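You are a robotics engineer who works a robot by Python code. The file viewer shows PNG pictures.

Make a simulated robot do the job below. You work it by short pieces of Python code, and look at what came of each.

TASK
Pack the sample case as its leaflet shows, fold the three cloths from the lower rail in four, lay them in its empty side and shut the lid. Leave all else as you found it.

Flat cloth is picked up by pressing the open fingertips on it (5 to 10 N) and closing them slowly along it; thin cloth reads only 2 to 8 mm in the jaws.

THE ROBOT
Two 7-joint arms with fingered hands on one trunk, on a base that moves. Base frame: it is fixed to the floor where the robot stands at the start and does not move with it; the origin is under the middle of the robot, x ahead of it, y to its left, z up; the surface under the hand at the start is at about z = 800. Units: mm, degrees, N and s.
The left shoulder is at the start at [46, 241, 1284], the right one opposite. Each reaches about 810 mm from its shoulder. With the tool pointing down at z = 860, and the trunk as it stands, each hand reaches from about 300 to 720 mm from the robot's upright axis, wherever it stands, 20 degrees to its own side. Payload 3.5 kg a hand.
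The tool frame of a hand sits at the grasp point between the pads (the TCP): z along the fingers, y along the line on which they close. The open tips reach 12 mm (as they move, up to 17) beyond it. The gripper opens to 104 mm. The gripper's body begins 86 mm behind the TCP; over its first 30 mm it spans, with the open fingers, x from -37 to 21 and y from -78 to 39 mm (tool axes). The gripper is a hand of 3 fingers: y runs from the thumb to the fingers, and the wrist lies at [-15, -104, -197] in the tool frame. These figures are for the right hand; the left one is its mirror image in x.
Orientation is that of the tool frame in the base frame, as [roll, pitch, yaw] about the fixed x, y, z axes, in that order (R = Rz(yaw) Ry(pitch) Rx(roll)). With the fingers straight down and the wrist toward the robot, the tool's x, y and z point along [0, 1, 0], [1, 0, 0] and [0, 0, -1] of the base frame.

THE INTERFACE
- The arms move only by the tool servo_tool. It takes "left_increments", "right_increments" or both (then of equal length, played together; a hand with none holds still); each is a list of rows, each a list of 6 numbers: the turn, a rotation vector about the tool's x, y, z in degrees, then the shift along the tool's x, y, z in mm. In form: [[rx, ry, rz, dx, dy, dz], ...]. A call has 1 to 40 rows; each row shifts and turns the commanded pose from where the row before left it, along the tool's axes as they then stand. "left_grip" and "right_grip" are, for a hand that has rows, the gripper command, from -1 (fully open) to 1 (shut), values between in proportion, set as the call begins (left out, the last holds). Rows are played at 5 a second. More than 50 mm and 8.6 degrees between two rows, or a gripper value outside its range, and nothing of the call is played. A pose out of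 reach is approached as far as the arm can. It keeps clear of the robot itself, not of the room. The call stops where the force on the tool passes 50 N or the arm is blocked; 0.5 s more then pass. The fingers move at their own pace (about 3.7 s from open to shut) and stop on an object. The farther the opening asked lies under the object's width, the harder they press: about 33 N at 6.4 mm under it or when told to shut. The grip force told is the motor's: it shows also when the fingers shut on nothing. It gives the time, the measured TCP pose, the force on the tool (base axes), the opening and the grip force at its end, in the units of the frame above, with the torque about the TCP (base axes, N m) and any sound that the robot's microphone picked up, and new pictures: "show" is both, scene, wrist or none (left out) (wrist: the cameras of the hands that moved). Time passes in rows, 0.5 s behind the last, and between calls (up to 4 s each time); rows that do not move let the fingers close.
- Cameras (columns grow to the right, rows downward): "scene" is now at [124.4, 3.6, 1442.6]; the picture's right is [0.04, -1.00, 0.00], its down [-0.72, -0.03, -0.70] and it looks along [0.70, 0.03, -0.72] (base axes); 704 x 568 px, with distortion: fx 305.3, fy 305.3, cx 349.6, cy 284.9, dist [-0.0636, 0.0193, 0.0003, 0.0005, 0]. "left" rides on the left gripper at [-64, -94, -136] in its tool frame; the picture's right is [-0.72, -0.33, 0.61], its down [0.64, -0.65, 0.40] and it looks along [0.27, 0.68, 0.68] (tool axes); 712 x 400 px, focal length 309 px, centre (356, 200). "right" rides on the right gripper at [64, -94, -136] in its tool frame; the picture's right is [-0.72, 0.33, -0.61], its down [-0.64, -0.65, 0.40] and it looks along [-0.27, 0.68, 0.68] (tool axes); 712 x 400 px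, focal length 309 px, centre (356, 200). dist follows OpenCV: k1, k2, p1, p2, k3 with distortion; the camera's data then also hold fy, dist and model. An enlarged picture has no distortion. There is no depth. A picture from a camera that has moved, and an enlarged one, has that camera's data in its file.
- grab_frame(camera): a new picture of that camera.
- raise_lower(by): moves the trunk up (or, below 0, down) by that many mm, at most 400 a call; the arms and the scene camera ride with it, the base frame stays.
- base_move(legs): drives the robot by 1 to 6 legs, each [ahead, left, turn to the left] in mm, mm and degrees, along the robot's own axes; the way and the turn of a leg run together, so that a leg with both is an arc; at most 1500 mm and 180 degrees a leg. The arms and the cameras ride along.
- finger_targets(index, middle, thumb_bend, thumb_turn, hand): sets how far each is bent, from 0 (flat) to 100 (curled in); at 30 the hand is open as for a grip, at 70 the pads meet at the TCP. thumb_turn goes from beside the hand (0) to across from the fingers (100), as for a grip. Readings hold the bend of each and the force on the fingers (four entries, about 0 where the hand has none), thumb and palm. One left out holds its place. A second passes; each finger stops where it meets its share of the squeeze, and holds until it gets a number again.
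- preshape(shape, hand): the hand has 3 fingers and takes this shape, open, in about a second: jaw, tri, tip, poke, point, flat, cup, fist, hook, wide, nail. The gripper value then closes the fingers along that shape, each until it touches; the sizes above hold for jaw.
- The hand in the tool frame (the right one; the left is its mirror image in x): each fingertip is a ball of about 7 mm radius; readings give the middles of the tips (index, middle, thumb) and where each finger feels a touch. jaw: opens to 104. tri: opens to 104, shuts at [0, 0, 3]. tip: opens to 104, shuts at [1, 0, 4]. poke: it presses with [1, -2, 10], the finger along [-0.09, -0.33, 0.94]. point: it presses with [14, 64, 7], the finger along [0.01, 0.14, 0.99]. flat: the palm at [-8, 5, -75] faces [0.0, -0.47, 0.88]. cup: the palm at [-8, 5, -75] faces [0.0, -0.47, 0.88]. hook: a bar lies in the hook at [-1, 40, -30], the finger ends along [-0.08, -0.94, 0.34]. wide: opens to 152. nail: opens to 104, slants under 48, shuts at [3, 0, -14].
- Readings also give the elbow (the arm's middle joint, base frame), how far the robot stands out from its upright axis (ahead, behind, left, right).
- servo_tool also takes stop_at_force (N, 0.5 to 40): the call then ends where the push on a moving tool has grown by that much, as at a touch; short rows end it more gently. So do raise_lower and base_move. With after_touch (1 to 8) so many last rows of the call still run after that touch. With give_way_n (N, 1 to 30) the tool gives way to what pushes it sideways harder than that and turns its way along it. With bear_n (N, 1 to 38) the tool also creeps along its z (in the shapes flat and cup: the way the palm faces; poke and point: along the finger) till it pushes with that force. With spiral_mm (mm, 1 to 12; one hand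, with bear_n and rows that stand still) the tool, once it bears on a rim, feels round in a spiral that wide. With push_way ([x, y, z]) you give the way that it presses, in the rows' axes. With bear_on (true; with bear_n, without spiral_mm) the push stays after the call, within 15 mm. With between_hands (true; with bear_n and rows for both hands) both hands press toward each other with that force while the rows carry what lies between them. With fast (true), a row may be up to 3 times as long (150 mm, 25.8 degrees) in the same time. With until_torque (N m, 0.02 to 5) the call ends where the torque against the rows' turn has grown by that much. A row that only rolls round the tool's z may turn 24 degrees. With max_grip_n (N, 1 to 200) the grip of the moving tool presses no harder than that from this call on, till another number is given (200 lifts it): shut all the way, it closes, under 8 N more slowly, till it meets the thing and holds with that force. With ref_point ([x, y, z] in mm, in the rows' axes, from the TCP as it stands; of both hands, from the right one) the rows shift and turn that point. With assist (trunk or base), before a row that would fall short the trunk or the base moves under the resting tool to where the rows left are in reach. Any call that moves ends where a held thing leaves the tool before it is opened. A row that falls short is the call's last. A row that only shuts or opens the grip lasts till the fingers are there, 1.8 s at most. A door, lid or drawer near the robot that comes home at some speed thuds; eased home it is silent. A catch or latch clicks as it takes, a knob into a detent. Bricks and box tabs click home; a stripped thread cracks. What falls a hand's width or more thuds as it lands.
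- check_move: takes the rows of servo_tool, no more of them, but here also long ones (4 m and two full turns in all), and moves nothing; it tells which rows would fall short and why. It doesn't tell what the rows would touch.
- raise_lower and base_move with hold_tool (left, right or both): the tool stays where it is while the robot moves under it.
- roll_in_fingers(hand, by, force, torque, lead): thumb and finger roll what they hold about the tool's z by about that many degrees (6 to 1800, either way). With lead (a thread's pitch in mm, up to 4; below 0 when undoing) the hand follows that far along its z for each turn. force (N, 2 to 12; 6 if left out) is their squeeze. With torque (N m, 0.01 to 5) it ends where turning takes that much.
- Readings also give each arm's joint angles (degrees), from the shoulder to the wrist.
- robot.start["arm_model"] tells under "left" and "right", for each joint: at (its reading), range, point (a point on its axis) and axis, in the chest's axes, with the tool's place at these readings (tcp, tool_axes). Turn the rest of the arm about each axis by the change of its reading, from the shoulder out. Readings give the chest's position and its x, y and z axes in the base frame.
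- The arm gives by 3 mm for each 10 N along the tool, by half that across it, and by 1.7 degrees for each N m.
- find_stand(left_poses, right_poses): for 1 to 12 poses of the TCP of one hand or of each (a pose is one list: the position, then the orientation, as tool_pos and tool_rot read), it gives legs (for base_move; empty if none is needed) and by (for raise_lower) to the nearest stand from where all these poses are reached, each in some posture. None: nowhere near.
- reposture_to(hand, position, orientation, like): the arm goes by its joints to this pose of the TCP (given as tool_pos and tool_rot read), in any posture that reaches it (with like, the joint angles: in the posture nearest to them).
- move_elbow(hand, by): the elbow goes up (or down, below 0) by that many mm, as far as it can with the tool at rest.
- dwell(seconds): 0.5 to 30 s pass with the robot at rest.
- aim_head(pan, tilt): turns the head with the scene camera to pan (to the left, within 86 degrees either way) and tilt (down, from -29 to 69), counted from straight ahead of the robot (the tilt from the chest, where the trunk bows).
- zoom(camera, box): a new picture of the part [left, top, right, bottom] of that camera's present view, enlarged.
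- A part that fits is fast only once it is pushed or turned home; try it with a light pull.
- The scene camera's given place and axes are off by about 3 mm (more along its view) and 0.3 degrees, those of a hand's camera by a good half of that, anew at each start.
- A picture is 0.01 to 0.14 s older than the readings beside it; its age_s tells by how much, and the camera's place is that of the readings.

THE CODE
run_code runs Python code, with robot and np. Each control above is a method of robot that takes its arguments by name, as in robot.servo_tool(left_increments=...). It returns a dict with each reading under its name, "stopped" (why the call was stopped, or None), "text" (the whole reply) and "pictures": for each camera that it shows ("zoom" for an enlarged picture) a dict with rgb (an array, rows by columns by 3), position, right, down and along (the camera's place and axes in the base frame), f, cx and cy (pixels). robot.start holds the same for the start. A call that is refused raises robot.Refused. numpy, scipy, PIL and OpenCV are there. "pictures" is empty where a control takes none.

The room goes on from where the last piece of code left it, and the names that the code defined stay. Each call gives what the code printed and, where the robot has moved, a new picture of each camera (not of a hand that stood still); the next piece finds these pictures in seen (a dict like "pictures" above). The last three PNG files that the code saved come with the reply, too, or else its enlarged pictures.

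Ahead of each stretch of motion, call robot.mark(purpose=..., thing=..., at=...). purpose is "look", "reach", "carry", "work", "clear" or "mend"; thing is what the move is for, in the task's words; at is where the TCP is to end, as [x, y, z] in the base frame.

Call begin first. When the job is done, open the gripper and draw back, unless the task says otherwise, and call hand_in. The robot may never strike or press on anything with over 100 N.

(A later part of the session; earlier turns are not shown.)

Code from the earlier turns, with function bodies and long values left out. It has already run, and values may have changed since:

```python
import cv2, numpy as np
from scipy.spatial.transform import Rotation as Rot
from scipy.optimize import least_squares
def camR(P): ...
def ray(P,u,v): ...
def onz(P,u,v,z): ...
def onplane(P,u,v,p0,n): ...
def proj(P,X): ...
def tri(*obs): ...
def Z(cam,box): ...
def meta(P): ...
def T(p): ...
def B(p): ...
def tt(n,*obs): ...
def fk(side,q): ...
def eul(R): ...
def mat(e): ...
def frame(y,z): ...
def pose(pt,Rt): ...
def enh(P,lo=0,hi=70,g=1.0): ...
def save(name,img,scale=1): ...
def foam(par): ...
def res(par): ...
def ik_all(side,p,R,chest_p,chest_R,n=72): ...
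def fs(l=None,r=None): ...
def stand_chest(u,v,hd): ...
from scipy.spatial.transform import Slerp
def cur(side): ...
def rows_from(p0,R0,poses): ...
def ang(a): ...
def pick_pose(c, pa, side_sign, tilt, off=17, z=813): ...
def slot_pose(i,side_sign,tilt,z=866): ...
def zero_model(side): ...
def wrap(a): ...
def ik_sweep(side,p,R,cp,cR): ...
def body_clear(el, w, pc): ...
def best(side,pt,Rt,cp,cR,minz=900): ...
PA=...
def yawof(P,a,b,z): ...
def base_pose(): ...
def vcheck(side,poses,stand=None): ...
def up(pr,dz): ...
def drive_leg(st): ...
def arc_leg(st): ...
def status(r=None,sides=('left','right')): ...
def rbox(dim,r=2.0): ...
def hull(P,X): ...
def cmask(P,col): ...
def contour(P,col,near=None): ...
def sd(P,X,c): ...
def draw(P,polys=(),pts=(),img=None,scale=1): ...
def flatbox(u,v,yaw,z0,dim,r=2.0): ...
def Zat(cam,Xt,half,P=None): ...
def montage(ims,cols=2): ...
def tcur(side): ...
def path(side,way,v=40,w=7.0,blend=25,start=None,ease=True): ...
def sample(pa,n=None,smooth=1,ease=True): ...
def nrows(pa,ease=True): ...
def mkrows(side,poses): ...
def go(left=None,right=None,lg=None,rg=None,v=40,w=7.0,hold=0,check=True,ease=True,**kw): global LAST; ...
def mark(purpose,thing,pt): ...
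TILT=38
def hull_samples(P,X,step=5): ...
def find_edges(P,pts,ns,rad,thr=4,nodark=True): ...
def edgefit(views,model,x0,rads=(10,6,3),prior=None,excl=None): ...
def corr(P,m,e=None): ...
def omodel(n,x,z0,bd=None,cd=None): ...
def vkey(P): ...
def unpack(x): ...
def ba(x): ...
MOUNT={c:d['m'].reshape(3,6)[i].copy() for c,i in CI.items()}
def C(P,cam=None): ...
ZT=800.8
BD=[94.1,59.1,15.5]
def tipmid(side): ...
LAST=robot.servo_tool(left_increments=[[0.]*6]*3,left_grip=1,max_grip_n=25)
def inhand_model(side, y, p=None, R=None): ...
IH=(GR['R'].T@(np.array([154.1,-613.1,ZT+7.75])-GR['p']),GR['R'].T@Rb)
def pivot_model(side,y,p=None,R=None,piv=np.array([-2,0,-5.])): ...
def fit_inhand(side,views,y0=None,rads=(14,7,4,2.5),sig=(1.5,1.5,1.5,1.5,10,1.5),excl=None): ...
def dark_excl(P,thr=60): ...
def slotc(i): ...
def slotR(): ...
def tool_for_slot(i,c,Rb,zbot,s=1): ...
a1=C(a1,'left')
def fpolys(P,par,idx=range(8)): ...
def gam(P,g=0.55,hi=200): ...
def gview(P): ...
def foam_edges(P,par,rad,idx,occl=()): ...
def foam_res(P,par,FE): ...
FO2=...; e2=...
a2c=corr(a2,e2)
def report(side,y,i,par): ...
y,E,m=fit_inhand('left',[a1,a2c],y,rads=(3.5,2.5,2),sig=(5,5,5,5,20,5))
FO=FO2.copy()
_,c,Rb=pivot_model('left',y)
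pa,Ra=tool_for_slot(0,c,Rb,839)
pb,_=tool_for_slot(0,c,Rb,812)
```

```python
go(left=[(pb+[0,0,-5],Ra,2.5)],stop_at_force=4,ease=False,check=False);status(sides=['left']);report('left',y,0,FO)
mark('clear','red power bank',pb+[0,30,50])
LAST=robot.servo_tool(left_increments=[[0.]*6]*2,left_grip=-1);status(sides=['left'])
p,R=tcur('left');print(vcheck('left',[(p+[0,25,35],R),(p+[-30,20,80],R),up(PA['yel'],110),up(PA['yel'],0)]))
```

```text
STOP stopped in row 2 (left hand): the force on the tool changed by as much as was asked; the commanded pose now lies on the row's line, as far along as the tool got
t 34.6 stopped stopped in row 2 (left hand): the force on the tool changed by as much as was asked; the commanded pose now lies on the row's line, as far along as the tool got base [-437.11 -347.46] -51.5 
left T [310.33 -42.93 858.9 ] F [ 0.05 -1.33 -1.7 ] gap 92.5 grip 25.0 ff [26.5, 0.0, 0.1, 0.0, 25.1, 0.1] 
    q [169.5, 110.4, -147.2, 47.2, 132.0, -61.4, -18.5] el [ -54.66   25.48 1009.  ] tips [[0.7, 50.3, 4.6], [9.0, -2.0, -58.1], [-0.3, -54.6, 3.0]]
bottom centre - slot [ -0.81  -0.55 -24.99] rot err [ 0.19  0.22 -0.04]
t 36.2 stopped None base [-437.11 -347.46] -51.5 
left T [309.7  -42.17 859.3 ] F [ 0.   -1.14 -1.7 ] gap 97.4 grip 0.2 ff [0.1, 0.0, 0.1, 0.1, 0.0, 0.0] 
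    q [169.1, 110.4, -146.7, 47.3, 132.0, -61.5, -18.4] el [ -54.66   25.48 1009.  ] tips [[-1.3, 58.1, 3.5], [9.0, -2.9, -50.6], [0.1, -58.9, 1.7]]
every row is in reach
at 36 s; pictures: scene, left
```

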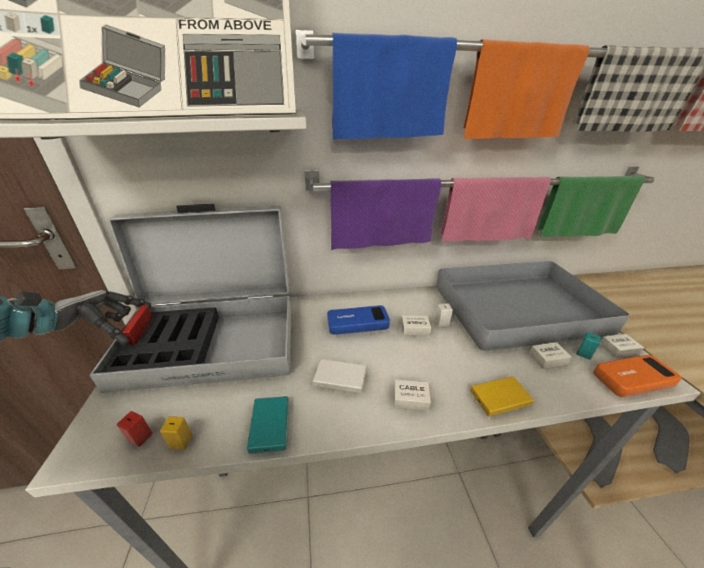

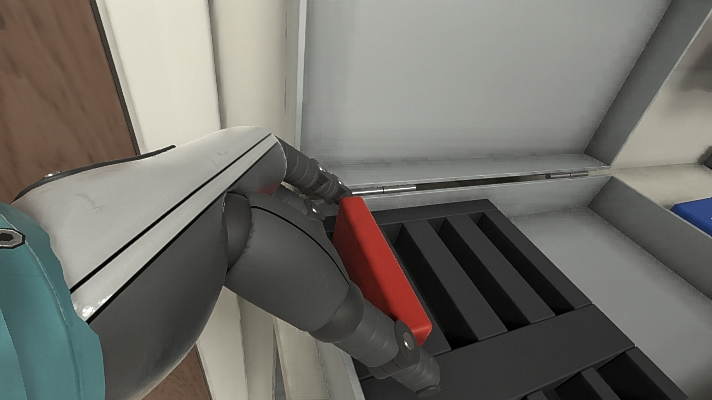

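```python
ZFL=810.7
def bank_grasp(c,yaw,tilt=TILT,s=1,zt=810.2):
    g,Rg=pick_pose(c,yaw,s,tilt,off=17.8,z=zt);return g+Rg[:,1]*1.0,Rg
pg,Rg=bank_grasp((53.8,-764.2),95.4)
p,R=tcur('left');Rm=Slerp([0,1],Rot.from_matrix([R,Rg]))([0.1,0.6]).as_matrix()
mark('clear','red power bank',p+[0,15,35])
go(left=[(p+[0,8,20],R,10),(p+[-5,15,45],R,25)],ease=False)
mark('reach','yellow power bank',pg)
go(left=[(p+[-50,-20,90],Rm[0]),([150,-430,960],Rm[1]),(pg-Rg[:,2]*25+[0,0,45],Rg),(pg-Rg[:,2]*22+[0,0,4],Rg,20)],lg=-1);status(sides=['left'])
```

```text
t 42.9 stopped None base [-437.11 -347.46] -51.5 
left T [  22.17 -768.49  831.3 ] F [-3.03  0.83 -0.9 ] gap 101.3 grip 0.1 ff [0.0, 0.0, 0.0, 0.0, 0.1, 0.1] 
    q [101.1, -3.0, -108.5, 78.6, 36.8, -65.3, 41.7] el [   0.69 -426.95 1082.  ] tips [[-1.3, 57.1, 3.3], [9.3, -2.5, -47.2], [-0.1, -60.1, 1.7]]
at 43 s; pictures: scene, left
```

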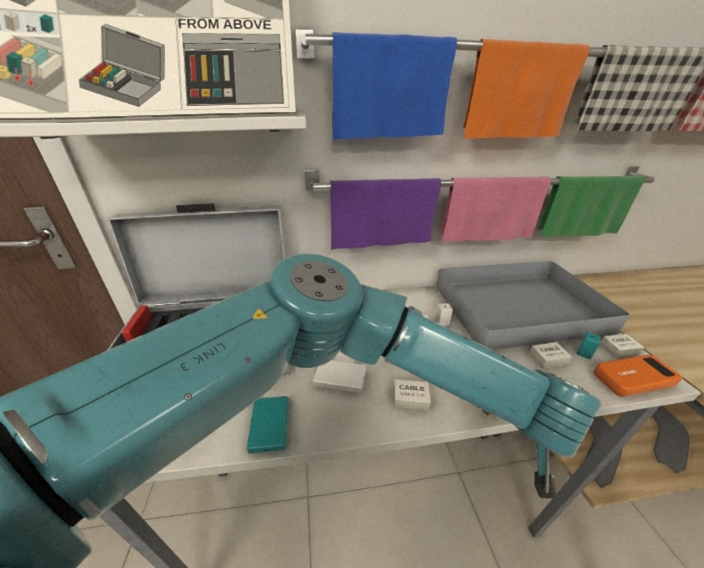

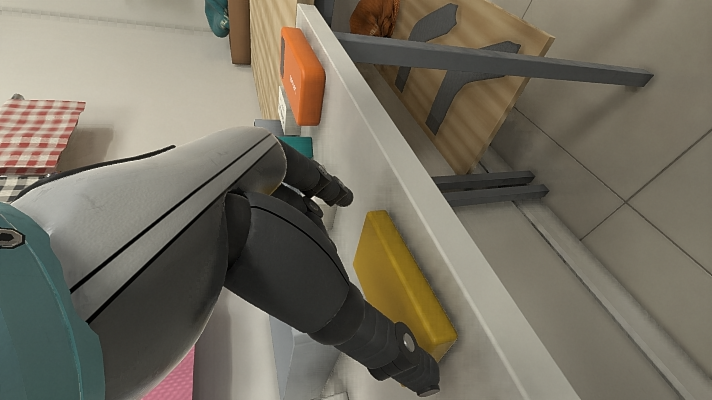

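```python
b1=C(Z('left',[300,190,600,400]),'left')
x,E,m=edgefit([b1],lambda x:flatbox(x[0],x[1],x[2],x[3],BD),[53.8,-764.2,95.4,800.3],rads=(8,4,2.5),prior=lambda x:[(x[3]-800.3)/0.3]);print(x,m)
save('a.png',draw(b1,[hull(b1,flatbox(*x,BD))[0]],E))
```

```text
[  53.93 -763.35   95.42  800.9 ] 0.10771778345797145
at 43 s; pictures: a.png
```

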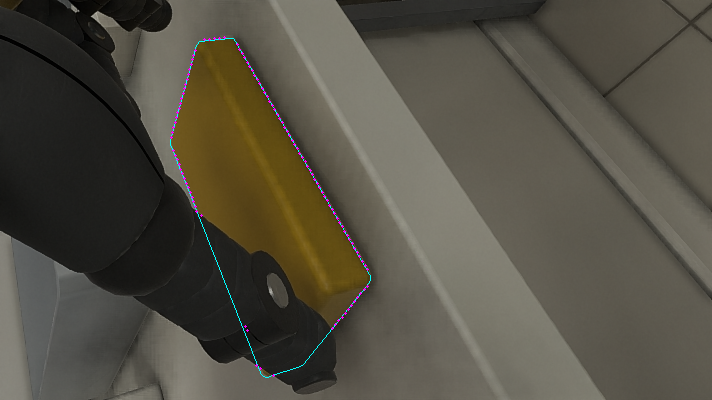

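```python
pg,Rg=bank_grasp(x[:2],x[2])
go(left=[(pg,Rg,8)],stop_at_force=5)
LAST=robot.servo_tool(left_increments=[[0.]*6]*3,left_grip=1,max_grip_n=25);status(sides=['left']);print(LAST['left_touch'])
def set_IH(side,x,z0=ZT):
    global IH
    p,R=tcur(side);Rb=Rot.from_euler('z',x[2],degrees=True).as_matrix()
    IH=(R.T@(np.array([x[0],x[1],z0+7.75])-p),R.T@Rb);IH[0][1]=-1.5
set_IH('left',x);print(IH[0])
y0=np.array([-0.25,-0.5,1.2,0.5,0.2,-1.5]);_,c,Rb=pivot_model('left',y0)
ph,Rh=tool_for_slot(1,c,Rb,843);pb,_=tool_for_slot(1,c,Rb,809)
p1,R1_=tcur('left');Rm=Slerp([0,1],Rot.from_matrix([R1_,Rh]))([0.55,0.95]).as_matrix()
way=[(p1+[0,0,15],Rg,12),(p1+[10,20,75],Rg,35),([170,-400,960],Rm[0]),([280,-115,945],Rm[1]),(ph+[-3,0,35],Rh,25),(ph,Rh,12)]
print(vcheck('left',[w[:2] for w in way]+[(pb,Rh)]))
```

```text
t 45.6 stopped None base [-437.13 -347.36] -51.5 
left T [  36.47 -764.68  810.6 ] F [-3.2   2.23  2.2 ] gap 97.7 grip 4.6 ff [4.6, 0.0, 0.0, 0.0, 5.6, 0.0] 
    q [96.0, -1.5, -105.9, 75.9, 33.1, -64.3, 38.7] el [   3.83 -419.87 1058.  ] tips [[0.0, 53.4, 3.6], [9.3, -3.6, -50.5], [-0.2, -59.0, 2.5]]
[[-3.0, 44.2, -7.5], None, [-2.1, -50.0, -4.3]]
[12.56 -1.5  12.37]
every row is in reach
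at 46 s; pictures: scene, left
```

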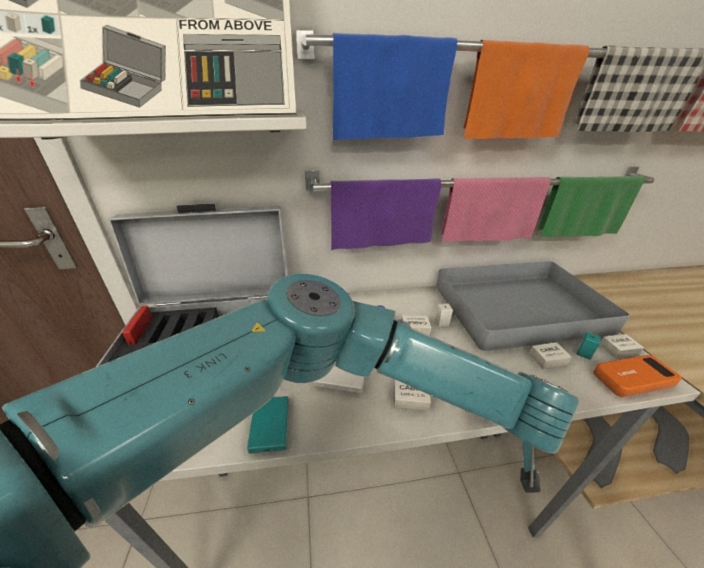

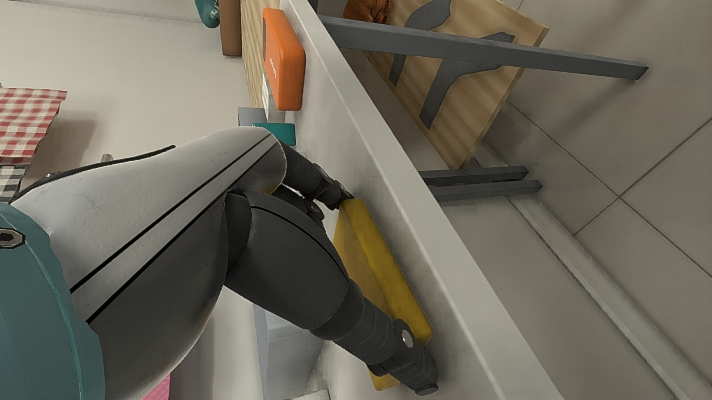

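```python
LAST=robot.dwell(seconds=0.5);status(sides=['left']);print(LAST['left_touch'])
if LAST['left_grasp_force']>20 and 90<LAST['left_finger_gap']<96:
    mark('carry','yellow power bank',ph)
    go(left=way);status(sides=['left']);print(LAST['left_touch'])
```

```text
t 46.1 stopped None base [-437.11 -347.46] -51.5 
left T [  36.54 -764.56  810.6 ] F [-3.09  2.58  2.1 ] gap 97.4 grip 5.4 ff [4.9, 0.1, 0.0, 0.0, 5.9, 0.0] 
    q [96.0, -1.5, -105.9, 75.8, 33.2, -64.3, 38.6] el [   3.83 -419.87 1058.  ] tips [[0.1, 54.4, 3.9], [9.3, -3.6, -50.5], [-0.4, -58.1, 1.8]]
[[-2.7, 44.7, -7.9], None, [-1.2, -49.5, -6.0]]
at 46 s; pictures: scene
```

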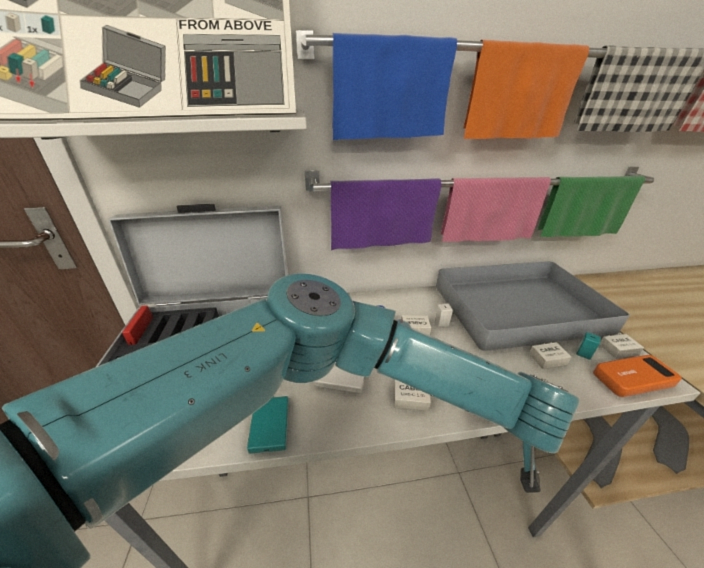

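```python
print(LAST['text'][:60], [k for k in LAST if k not in robot.start])
mark('reach','yellow power bank',pg)
LAST=robot.servo_tool(left_increments=[[0.]*6]*3,left_grip=0.9,max_grip_n=26);status(sides=['left']);print(LAST['left_touch'],LAST['left_bend'])
```

```text
clock: 46.1
left_tool_pos: [403.5, -649.1, 810.6]
left_tool_ ['left_mean force', 'left_touch', 'right_mean force']
t 46.9 stopped None base [-437.11 -347.46] -51.5 
left T [  36.57 -764.65  810.6 ] F [-2.82  2.34  1.9 ] gap 97.4 grip 4.8 ff [4.8, 0.1, 0.0, 0.0, 5.7, 0.0] 
    q [96.0, -1.5, -105.9, 75.8, 33.2, -64.3, 38.6] el [   3.83 -419.87 1058.  ] tips [[0.1, 54.4, 3.9], [9.3, -3.6, -50.5], [-0.4, -58.1, 1.8]]
[[-2.7, 45.4, -8.2], None, [-2.2, -49.6, -5.5]] [33.0, 95.0, 32.0, 98.0]
at 47 s; pictures: scene
```

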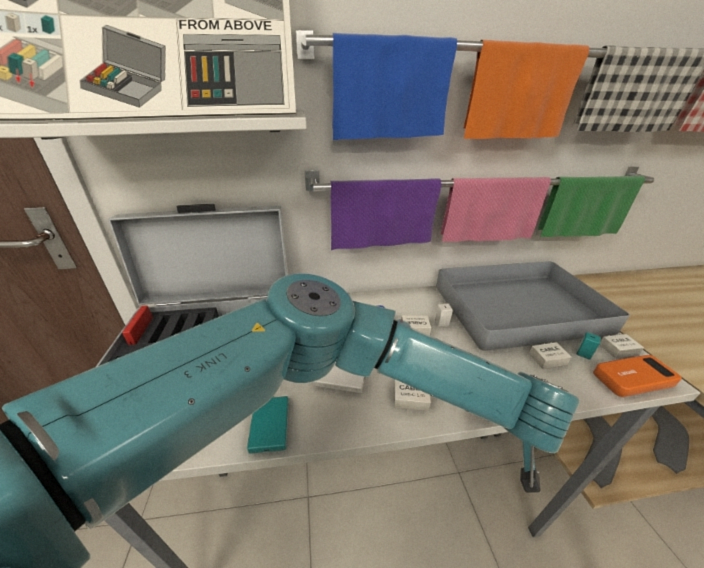

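```python
mark('mend','yellow power bank',pg+[0,0,2])
LAST=robot.servo_tool(left_increments=[[0.]*6],left_grip=-1)
go(left=[(pg+[0,0,2.0],Rg)])
LAST=robot.servo_tool(left_increments=[[0.]*6]*4,left_grip=1,max_grip_n=25);status(sides=['left']);print(LAST['left_touch'],LAST['left_bend'])
```

```text
t 50.3 stopped None base [-437.11 -347.46] -51.5 
left T [  36.2  -766.72  812.9 ] F [-2.73  1.64  1.  ] gap 92.5 grip 25.2 ff [24.6, 0.0, 0.1, 0.0, 26.3, 0.0] 
    q [96.1, -1.2, -105.7, 76.1, 32.8, -63.8, 38.7] el [   4.89 -419.58 1058.  ] tips [[0.2, 50.6, 5.4], [9.5, -2.9, -56.8], [1.6, -53.8, 3.1]]
[[-1.8, 45.9, -1.7], None, [0.4, -48.7, -1.1]] [35.0, 99.0, 37.0, 98.0]
at 50 s; pictures: scene, left
```

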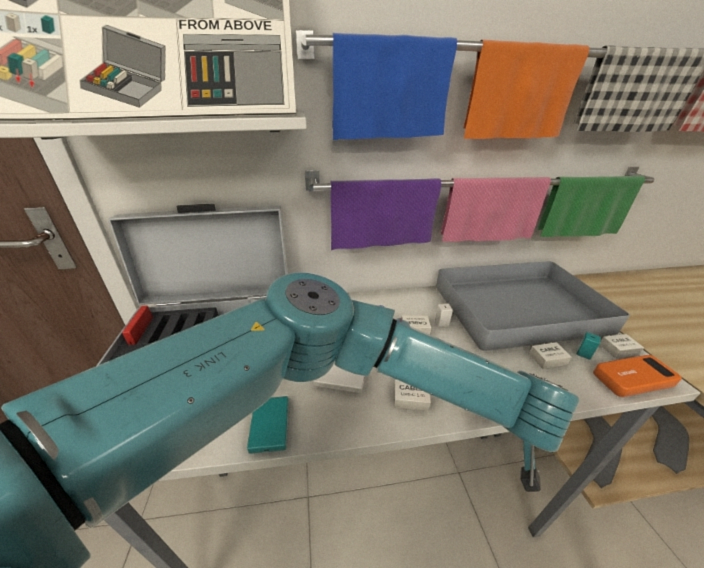

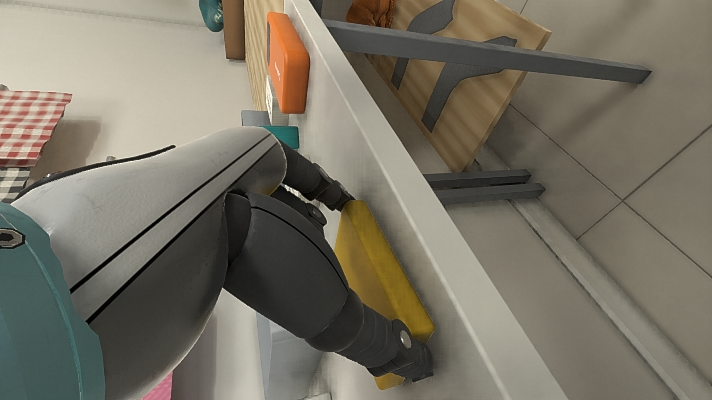

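```python
set_IH('left',x);y0=np.array([0,0,1.,0,0,0]);_,c,Rb=pivot_model('left',y0)
ph,Rh=tool_for_slot(1,c,Rb,844)
p1,R1_=tcur('left');Rm=Slerp([0,1],Rot.from_matrix([R1_,Rh]))([0.55,0.95]).as_matrix()
way=[(p1+[0,0,15],Rg,12),(p1+[10,20,75],Rg,35),([170,-400,960],Rm[0]),([280,-120,950],Rm[1]),(ph+[-3,0,35],Rh,25),(ph,Rh,12)]
mark('carry','yellow power bank',ph)
go(left=way,hold=1);status(sides=['left']);print(LAST['left_touch'])
def look_slot(i,y0,idx1,idx2,name='a.png',side='left'):
    global FO
    a1=C(Z(side,[300,190,673,400] if side=='left' else [39,190,412,400]),side);a2=C(Zat('scene',[280,-100,860],85))
    F2=FO.copy();e2=np.zeros(6)
    for rad in (5,3):
        FE1=foam_edges(a1,F2,rad,idx1);FE2=foam_edges(corr(a2,e2),F2,rad,idx2)
        s=least_squares(lambda x:np.r_[foam_res(a1,np.r_[x[:4],FO[4:]],FE1),foam_res(corr(a2,x[4:]),np.r_[x[:4],FO[4:]],FE2),x[4:]/[1,1,1,.1,.1,.1]*0.4,(x[:4]-FO[:4])/[1,1,.7,.2]*0.4],np.r_[F2[:4],e2],loss='cauchy',f_scale=0.6)
        F2[:4]=s.x[:4];e2=s.x[4:]
    print('foam shift',T(F2[:3])-T(FO[:3]),F2[3]-FO[3],'scene',e2,np.median(np.abs(s.fun)),len(FE1),len(FE2))
    a2c=corr(a2,e2)
    y,E,m=fit_inhand(side,[a1,a2c],y0,rads=(14,8,4,2.5,2),sig=(4,4,4,4,20,4));print(y,m,[len(e) for e in E])
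    report(side,y,i,F2)
    save(name,montage([draw(P,fpolys(P,F2)+[hull(P,pivot_model(side,y)[0])[0]],[],img=gam(P)) for P in (a1,a2c)]))
    return y,F2
y,F2=look_slot(1,y0,[2,3,6,7],[2,3,4,5,6,7])
```

```text
t 56.4 stopped None base [-437.11 -347.46] -51.5 
left T [312.24 -81.39 893.1 ] F [-0.52 -0.76 -2.5 ] gap 92.2 grip 24.9 ff [25.6, 0.0, 0.1, 0.0, 26.8, 0.0] 
    q [128.6, 102.7, -127.7, 62.7, 153.3, -46.9, -16.6] el [ -63.36   45.91 1067.  ] tips [[-0.3, 52.1, 3.9], [9.0, -2.6, -58.6], [0.3, -53.6, 2.4]]
[[-2.7, 46.8, -2.5], None, [-1.3, -47.7, -0.9]]
foam shift [0.26 0.12 0.01] -0.016472770406554815 scene [-0.1   0.05 -0.89 -0.04 -0.01  0.01] 0.06890540120251472 7 24
[ 0.84  0.57  2.58  1.58  1.05 -1.91] 0.24653683119808534 [115, 115]
bottom centre - slot [0.31 0.35 7.63] rot err [ 1.24  2.22 -0.26]
at 56 s; pictures: scene, left, a.png
```

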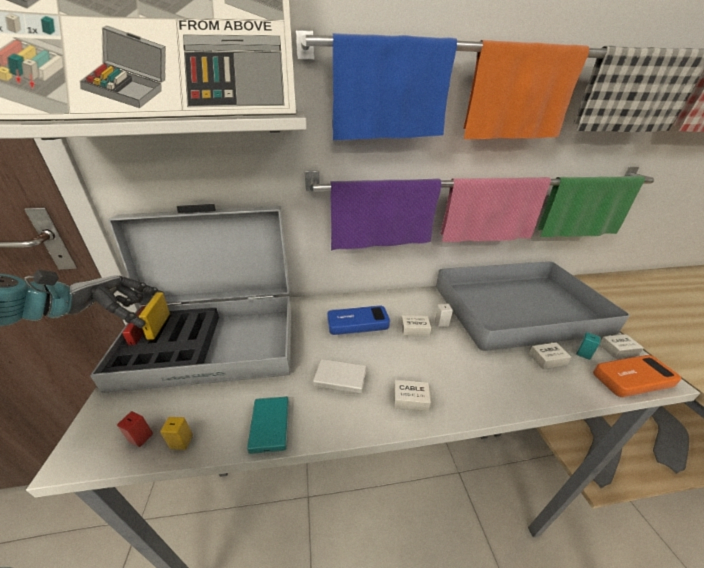

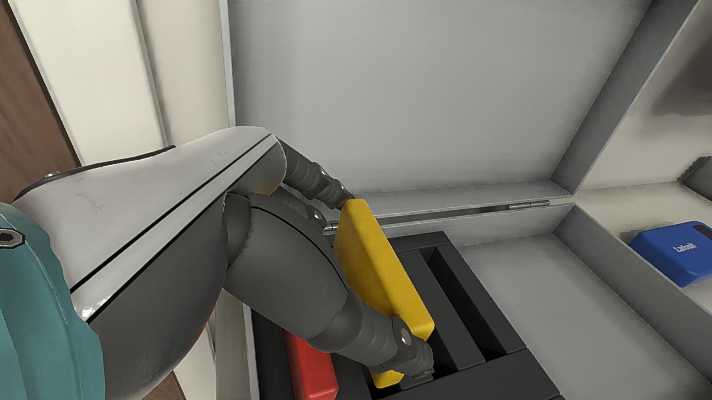

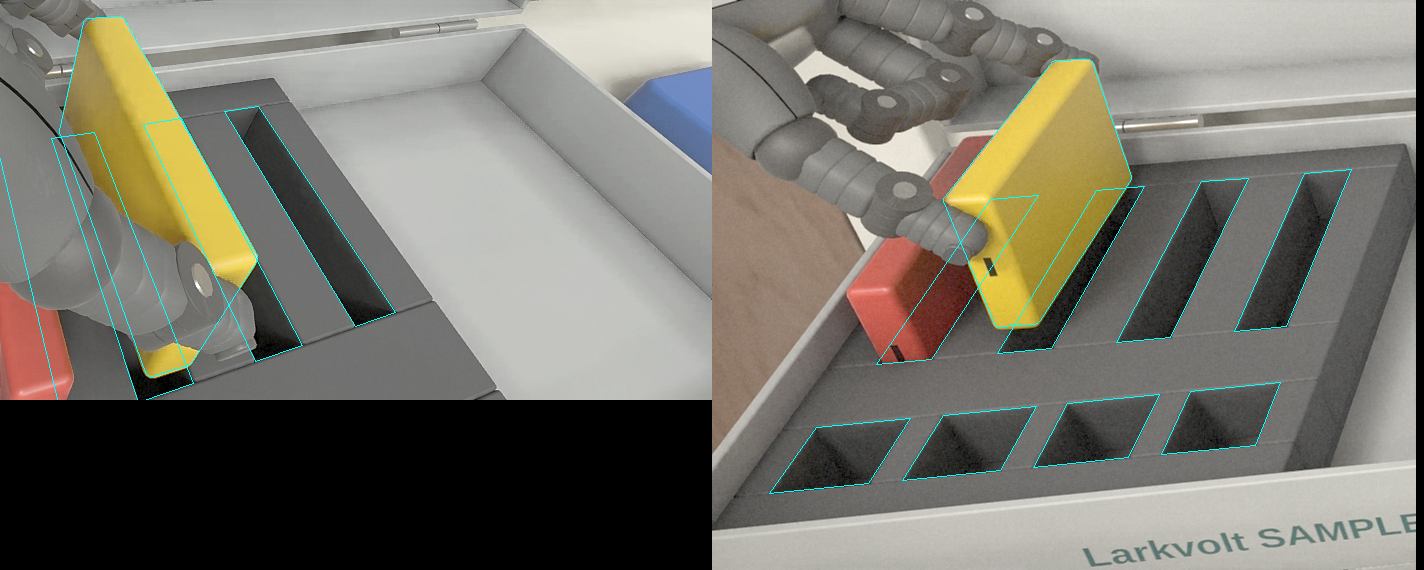

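```python
def insert(i,y,side='left',s=1):
    _,c,Rb=pivot_model(side,y);pa,Ra=tool_for_slot(i,c,Rb,839.5,s);pb,_=tool_for_slot(i,c,Rb,ZFL-1.0,s)
    r=go(**{side:[(pa,Ra,3),(pb,Ra,4.5)]},stop_at_force=6,ease=False)
    status(sides=[side]);report(side,y,i,FO);return r
FO=F2;r=insert(1,y)
```

```text
STOP stopped in row 9 (left hand): the force on the tool changed by as much as was asked; the commanded pose now lies on the row's line, as far along as the tool got
t 58.8 stopped stopped in row 9 (left hand): the force on the tool changed by as much as was asked; the commanded pose now lies on the row's line, as far along as the tool got base [-437.11 -347.46] -51.5 
left T [309.69 -81.16 866.9 ] F [ 0.01 -1.55 -1.2 ] gap 92.2 grip 24.6 ff [25.6, 3.1, 0.0, 0.0, 26.9, 0.1] 
    q [146.4, 106.4, -142.4, 60.9, 151.0, -47.0, -20.6] el [ -67.65   42.66 1038.  ] tips [[-0.3, 52.1, 3.9], [9.0, -2.6, -58.6], [0.3, -53.6, 2.4]]
bottom centre - slot [ -0.35  -0.43 -18.54] rot err [ 0.08  0.06 -0.08]
at 59 s; pictures: scene, left
```

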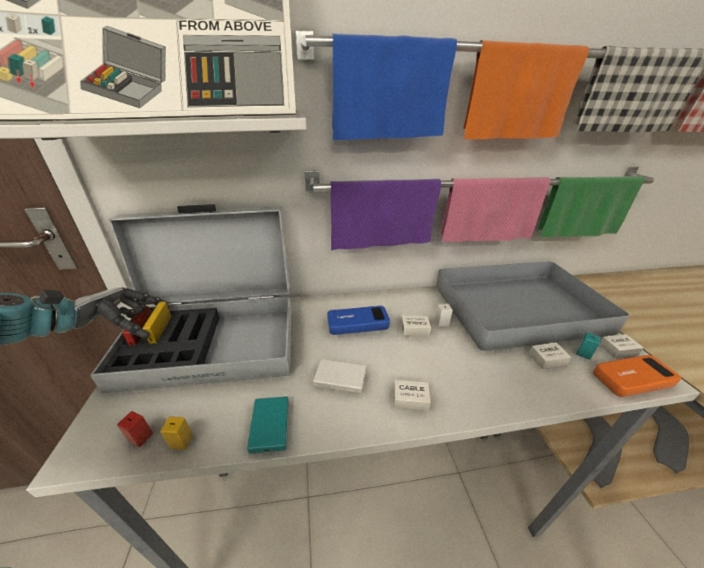

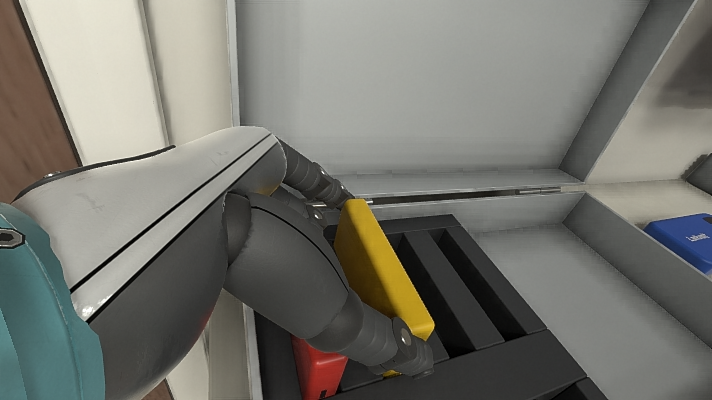

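```python
p,R=tcur('left');mark('clear','yellow power bank',p+[0,15,45])
go(left=[(p+[0,0,2.5],R,1.0)],lg=-1,ease=False,hold=1);status(sides=['left'])
go(left=[(p+[0,4,20],R,10),(p+[-8,10,50],R,25)],ease=False);status(sides=['left'])
zz=Zat('scene',[280,-100,860],85)
```

```text
t 64.9 stopped None base [-437.11 -347.46] -51.5 
left T [309.52 -80.89 869.1 ] F [-0.73 -1.13 -2.5 ] gap 98.3 grip 0.1 ff [0.1, 0.1, 0.0, 0.0, 0.0, 0.0] 
    q [145.7, 106.4, -141.5, 61.1, 150.7, -47.2, -20.0] el [ -67.65   42.66 1039.  ] tips [[-0.5, 57.8, 3.3], [9.2, -3.6, -48.9], [0.0, -58.9, 2.2]]
t 66.3 stopped None base [-437.11 -347.46] -51.5 
left T [301.78 -71.19 917.1 ] F [-0.24 -1.   -2.1 ] gap 98.3 grip 0.1 ff [0.0, 0.0, 0.0, 0.0, 0.1, 0.0] 
    q [135.1, 108.4, -122.9, 65.8, 141.6, -50.7, -10.4] el [ -82.92   53.   1050.  ] tips [[-0.5, 57.8, 3.3], [9.5, -2.8, -47.7], [0.0, -58.9, 2.2]]
at 66 s; pictures: scene, left, 158_zoom.png
```

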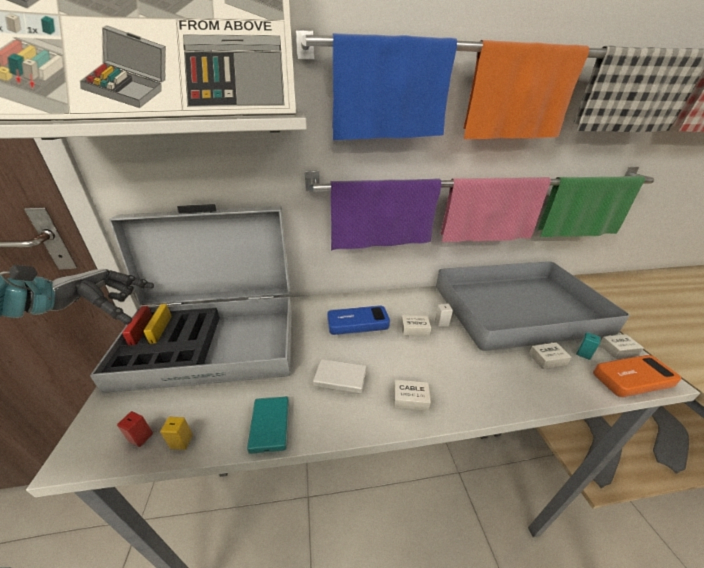

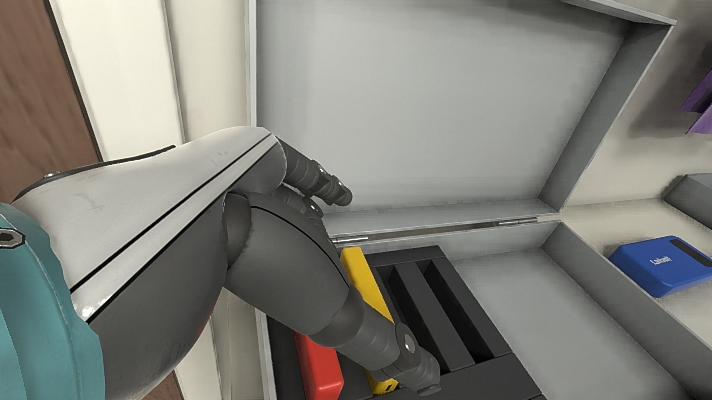

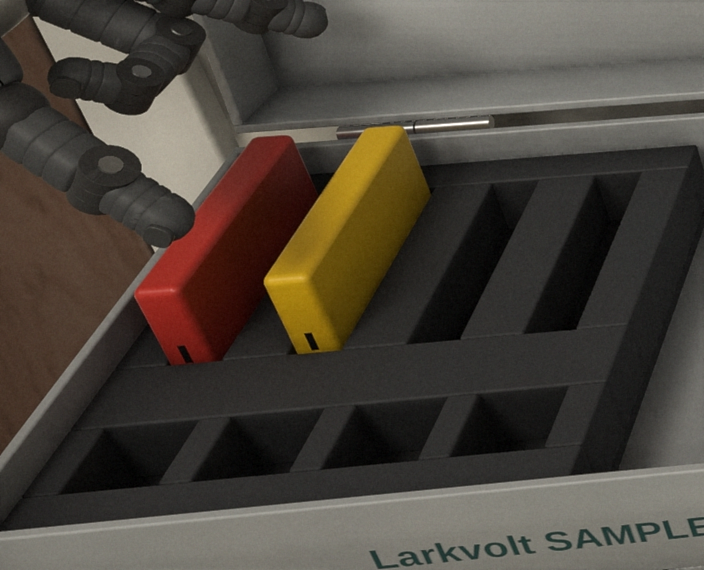

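```python
w1=C(Zat('scene',[135,-473,810],60));t1=C(Zat('scene',[60,-343,810],60))
best_=None
for du in (-4,0,4):
  for dv in (-4,0,4):
    xw,E,m=edgefit([w1],lambda x:flatbox(x[0],x[1],x[2],ZT,BD),[131+du,-474+dv,70],rads=(14,8,4,2.5))
    n=(np.abs(sd(w1,flatbox(*xw,ZT,BD),E[0]))<0.7).sum()
    if best_ is None or n>best_[0]: best_=(n,xw,E,m)
n,xw,E,m=best_;print(n,xw,m)
xt,Et,m=edgefit([t1],lambda x:flatbox(x[0],x[1],x[2],ZT,BD),[60,-343,178.4],rads=(14,8,4,2.5));print(xt,m)
save('a.png',montage([draw(w1,[hull(w1,flatbox(*xw,ZT,BD))[0]],E),draw(t1,[hull(t1,flatbox(*xt,ZT,BD))[0]],Et)]))
gw=bank_grasp(xw[:2],xw[2],zt=812.5)
for tl,s_ in ((45,1),(40,1),(45,-1)):
    gt=bank_grasp(xt[:2],xt[2],tilt=tl,s=s_,zt=812.5)
    print(tl,s_,vcheck('left',[up(gw,80),gw,up(gw,100),up(slot_pose(3,1,52),70),slot_pose(3,1,52),up(slot_pose(3,1,52),70),up(gt,80),gt,up(gt,100),up(slot_pose(2,s_,90-tl),70),slot_pose(2,s_,90-tl)]))
```

```text
133 [ 144.91 -475.21   71.06] 0.14623743938449962
[  58.41 -342.82  178.37] 0.5967015983357982
45 1 every row is in reach
40 1 every row is in reach
45 -1 left hand would fall short: row 7, 8, 9, 10 (row 7: joint 4 at its end (1 is at the shoulder); short by 46.0 mm and 1.0 degrees; another posture of the arm reaches the last pose; with assist the robot looks for a place from which the rows are in reach)
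at 66 s; pictures: scene, a.png
```

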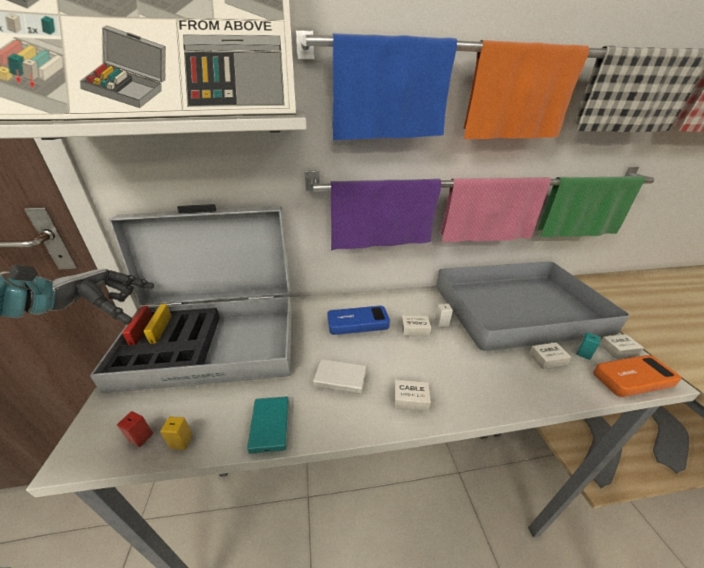

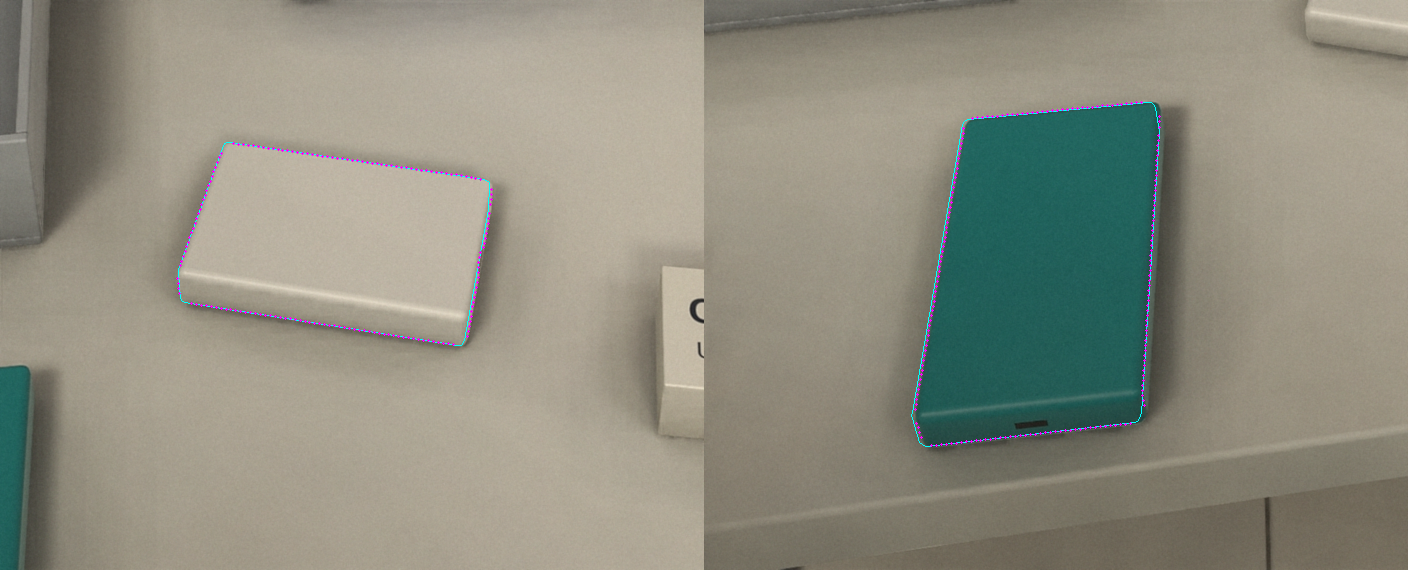

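```python
pg,Rg=gw;p,R=tcur('left');Rm=Slerp([0,1],Rot.from_matrix([R,Rg]))([0.15,0.7]).as_matrix()
mark('reach','white power bank',pg)
go(left=[(p+[-45,-30,35],Rm[0]),([170,-350,945],Rm[1]),(pg-Rg[:,2]*25+[0,0,45],Rg),(pg-Rg[:,2]*22+[0,0,4],Rg,20)],lg=-1);status(sides=['left'])
def check_flat(x0):
    b1=C(Z('left',[300,190,600,400]),'left')
    x,E,m=edgefit([b1],lambda x:flatbox(x[0],x[1],x[2],x[3],BD),list(x0[:3])+[800.6],rads=(10,5,2.5),prior=lambda x:[(x[3]-800.6)/0.3]);print(x,m)
    save('a.png',draw(b1,[hull(b1,flatbox(*x,BD))[0]],E));return x
x=check_flat(xw)
```

```text
t 71.2 stopped None base [-437.11 -347.46] -51.5 
left T [ 114.51 -466.31  831.6 ] F [-2.11  0.15 -0.8 ] gap 98.3 grip 0.1 ff [0.0, 0.0, 0.1, 0.0, 0.0, 0.0] 
    q [105.5, 69.6, -116.8, 128.7, 30.0, -31.5, 6.4] el [  51.54  -70.91 1096.  ] tips [[-0.5, 57.8, 3.3], [9.5, -2.8, -47.7], [0.0, -58.9, 2.2]]
[ 145.66 -472.88   71.36  800.98] 0.11332612104330053
at 71 s; pictures: scene, left, a.png
```

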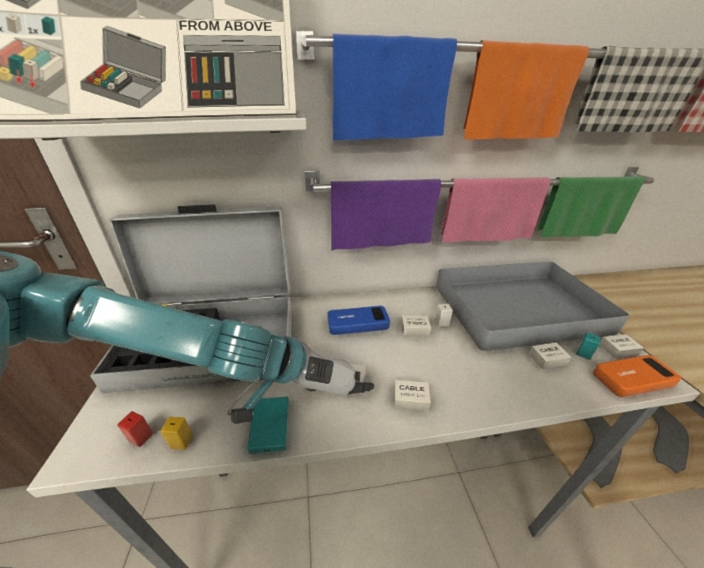

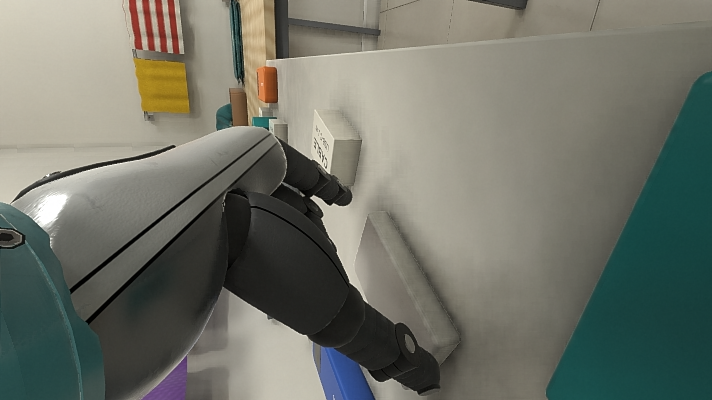

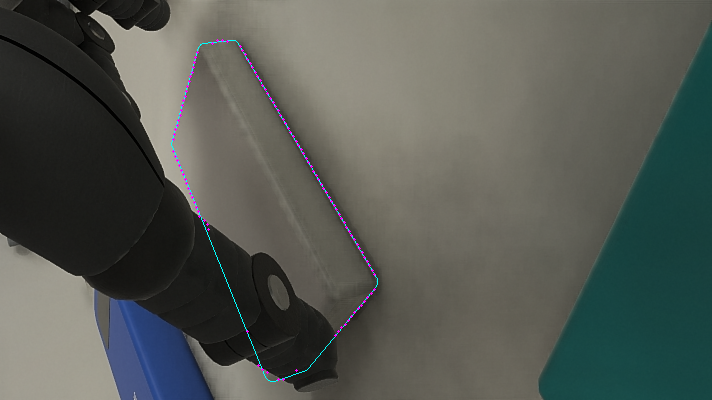

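```python
def pinch_bank(x,tilt=TILT,zt=812.5):
    global LAST
    pg,Rg=bank_grasp(x[:2],x[2],tilt=tilt,zt=zt)
    go(left=[(pg,Rg,8)],stop_at_force=5)
    LAST=robot.servo_tool(left_increments=[[0.]*6]*4,left_grip=1,max_grip_n=25);status(sides=['left']);print(LAST['left_touch'])
    set_IH('left',x);return LAST['left_grasp_force']>20 and 90<LAST['left_finger_gap']<96
if pinch_bank(x):
    y0=np.array([0.5,0,2.,1,0.5,-1.5]);_,c,Rb=pivot_model('left',y0);ph,Rh=tool_for_slot(3,c,Rb,844)
    p1,R1_=tcur('left');Rm=Slerp([0,1],Rot.from_matrix([R1_,Rh]))([0.5,0.95]).as_matrix()
    mark('carry','white power bank',ph)
    go(left=[(p1+[0,0,15],R1_,12),(p1+[0,5,80],R1_,35),([190,-330,950],Rm[0]),([285,-185,950],Rm[1]),(ph+[-3,0,35],Rh,25),(ph,Rh,12)],hold=1);status(sides=['left'])
    y,F2=look_slot(3,y0,[3,7],[2,4,5,6,7])
```

```text
t 74.0 stopped None base [-437.11 -347.46] -51.5 
left T [ 128.74 -467.19  813.1 ] F [-2.88  0.66  0.2 ] gap 92.7 grip 25.7 ff [25.9, 0.0, 0.0, 0.0, 26.1, 0.1] 
    q [102.2, 68.5, -116.3, 124.2, 27.4, -27.9, 7.2] el [  53.82  -75.47 1088.  ] tips [[-0.5, 50.8, 4.1], [9.0, -3.4, -55.6], [0.1, -53.6, 3.0]]
[[-1.5, 47.4, -1.7], None, [-0.5, -48.3, -1.0]]
t 80.0 stopped None base [-437.11 -347.46] -51.5 
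left T [ 310.29 -163.31  892.1 ] F [-0.44 -1.05 -2.7 ] gap 92.2 grip 25.1 ff [26.4, 0.0, 0.0, 0.0, 26.2, 0.0] 
    q [138.8, 105.6, -133.6, 80.4, 135.1, -33.6, 0.1] el [ -69.67   46.25 1050.  ] tips [[0.6, 51.3, 4.2], [9.1, -1.9, -58.0], [1.2, -53.2, 2.5]]
foam shift [-0.47 -0.47 -0.48] -0.2653760198990902 scene [ 0.03 -0.36 -0.19 -0.    0.05  0.06] 0.10318346731070319 3 19
[ 0.53  0.11  1.96 -0.49  0.72  0.7 ] 0.20651379456522534 [113, 110]
bottom centre - slot [3.26 0.83 7.79] rot err [ 0.57 -2.58 -0.03]
at 80 s; pictures: scene, left, a.png
```

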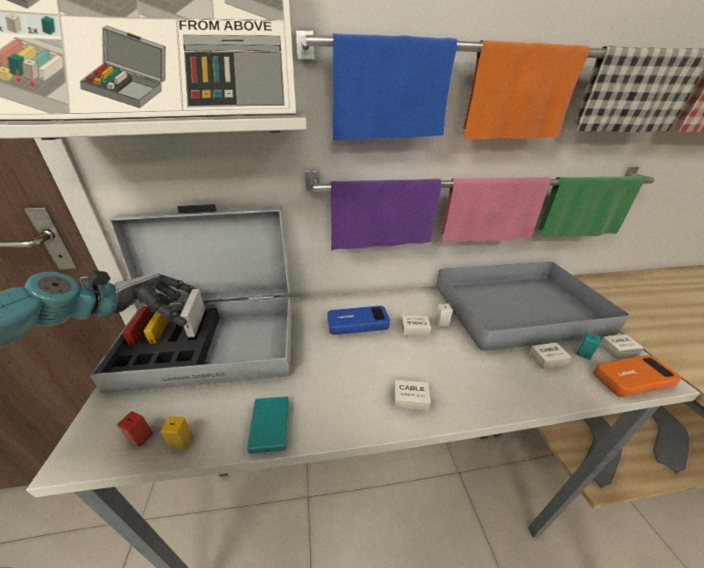

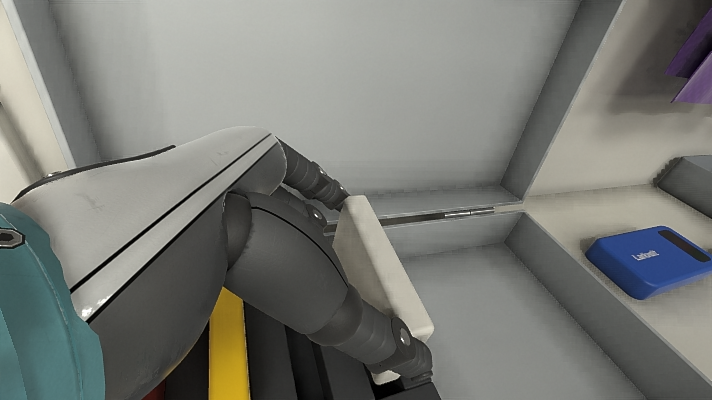

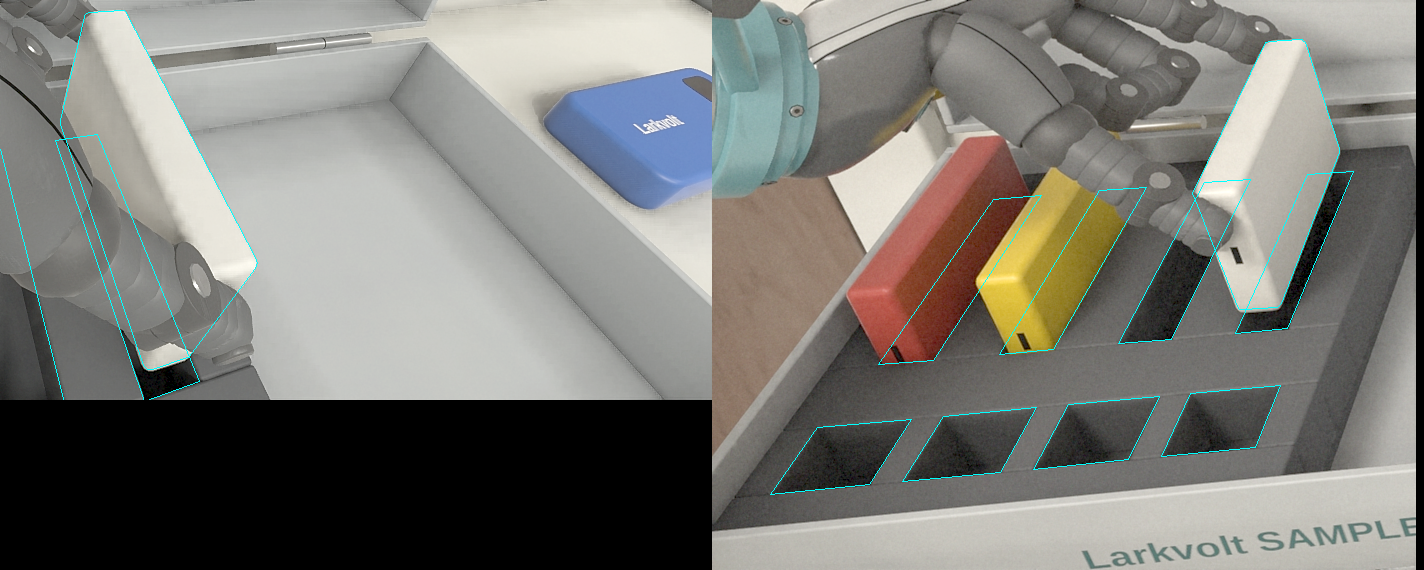

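```python
FOa=FO.copy();FO=FO.copy();FO[:4]=0.3*FOa[:4]+0.7*F2[:4]
r=insert(3,y)
```

```text
t 81.9 stopped None base [-437.11 -347.46] -51.5 
left T [ 309.79 -163.76  860.  ] F [-0.03 -1.04 -0.4 ] gap 92.2 grip 24.8 ff [26.5, 0.1, 0.0, 0.1, 26.2, 0.0] 
    q [144.6, 103.9, -145.0, 76.3, 143.4, -32.8, -6.4] el [ -59.58   39.68 1047.  ] tips [[0.6, 51.3, 4.2], [9.1, -1.9, -58.0], [1.2, -53.2, 2.5]]
bottom centre - slot [  0.24  -0.33 -24.38] rot err [-0.09  0.01  0.24]
at 82 s; pictures: scene, left
```

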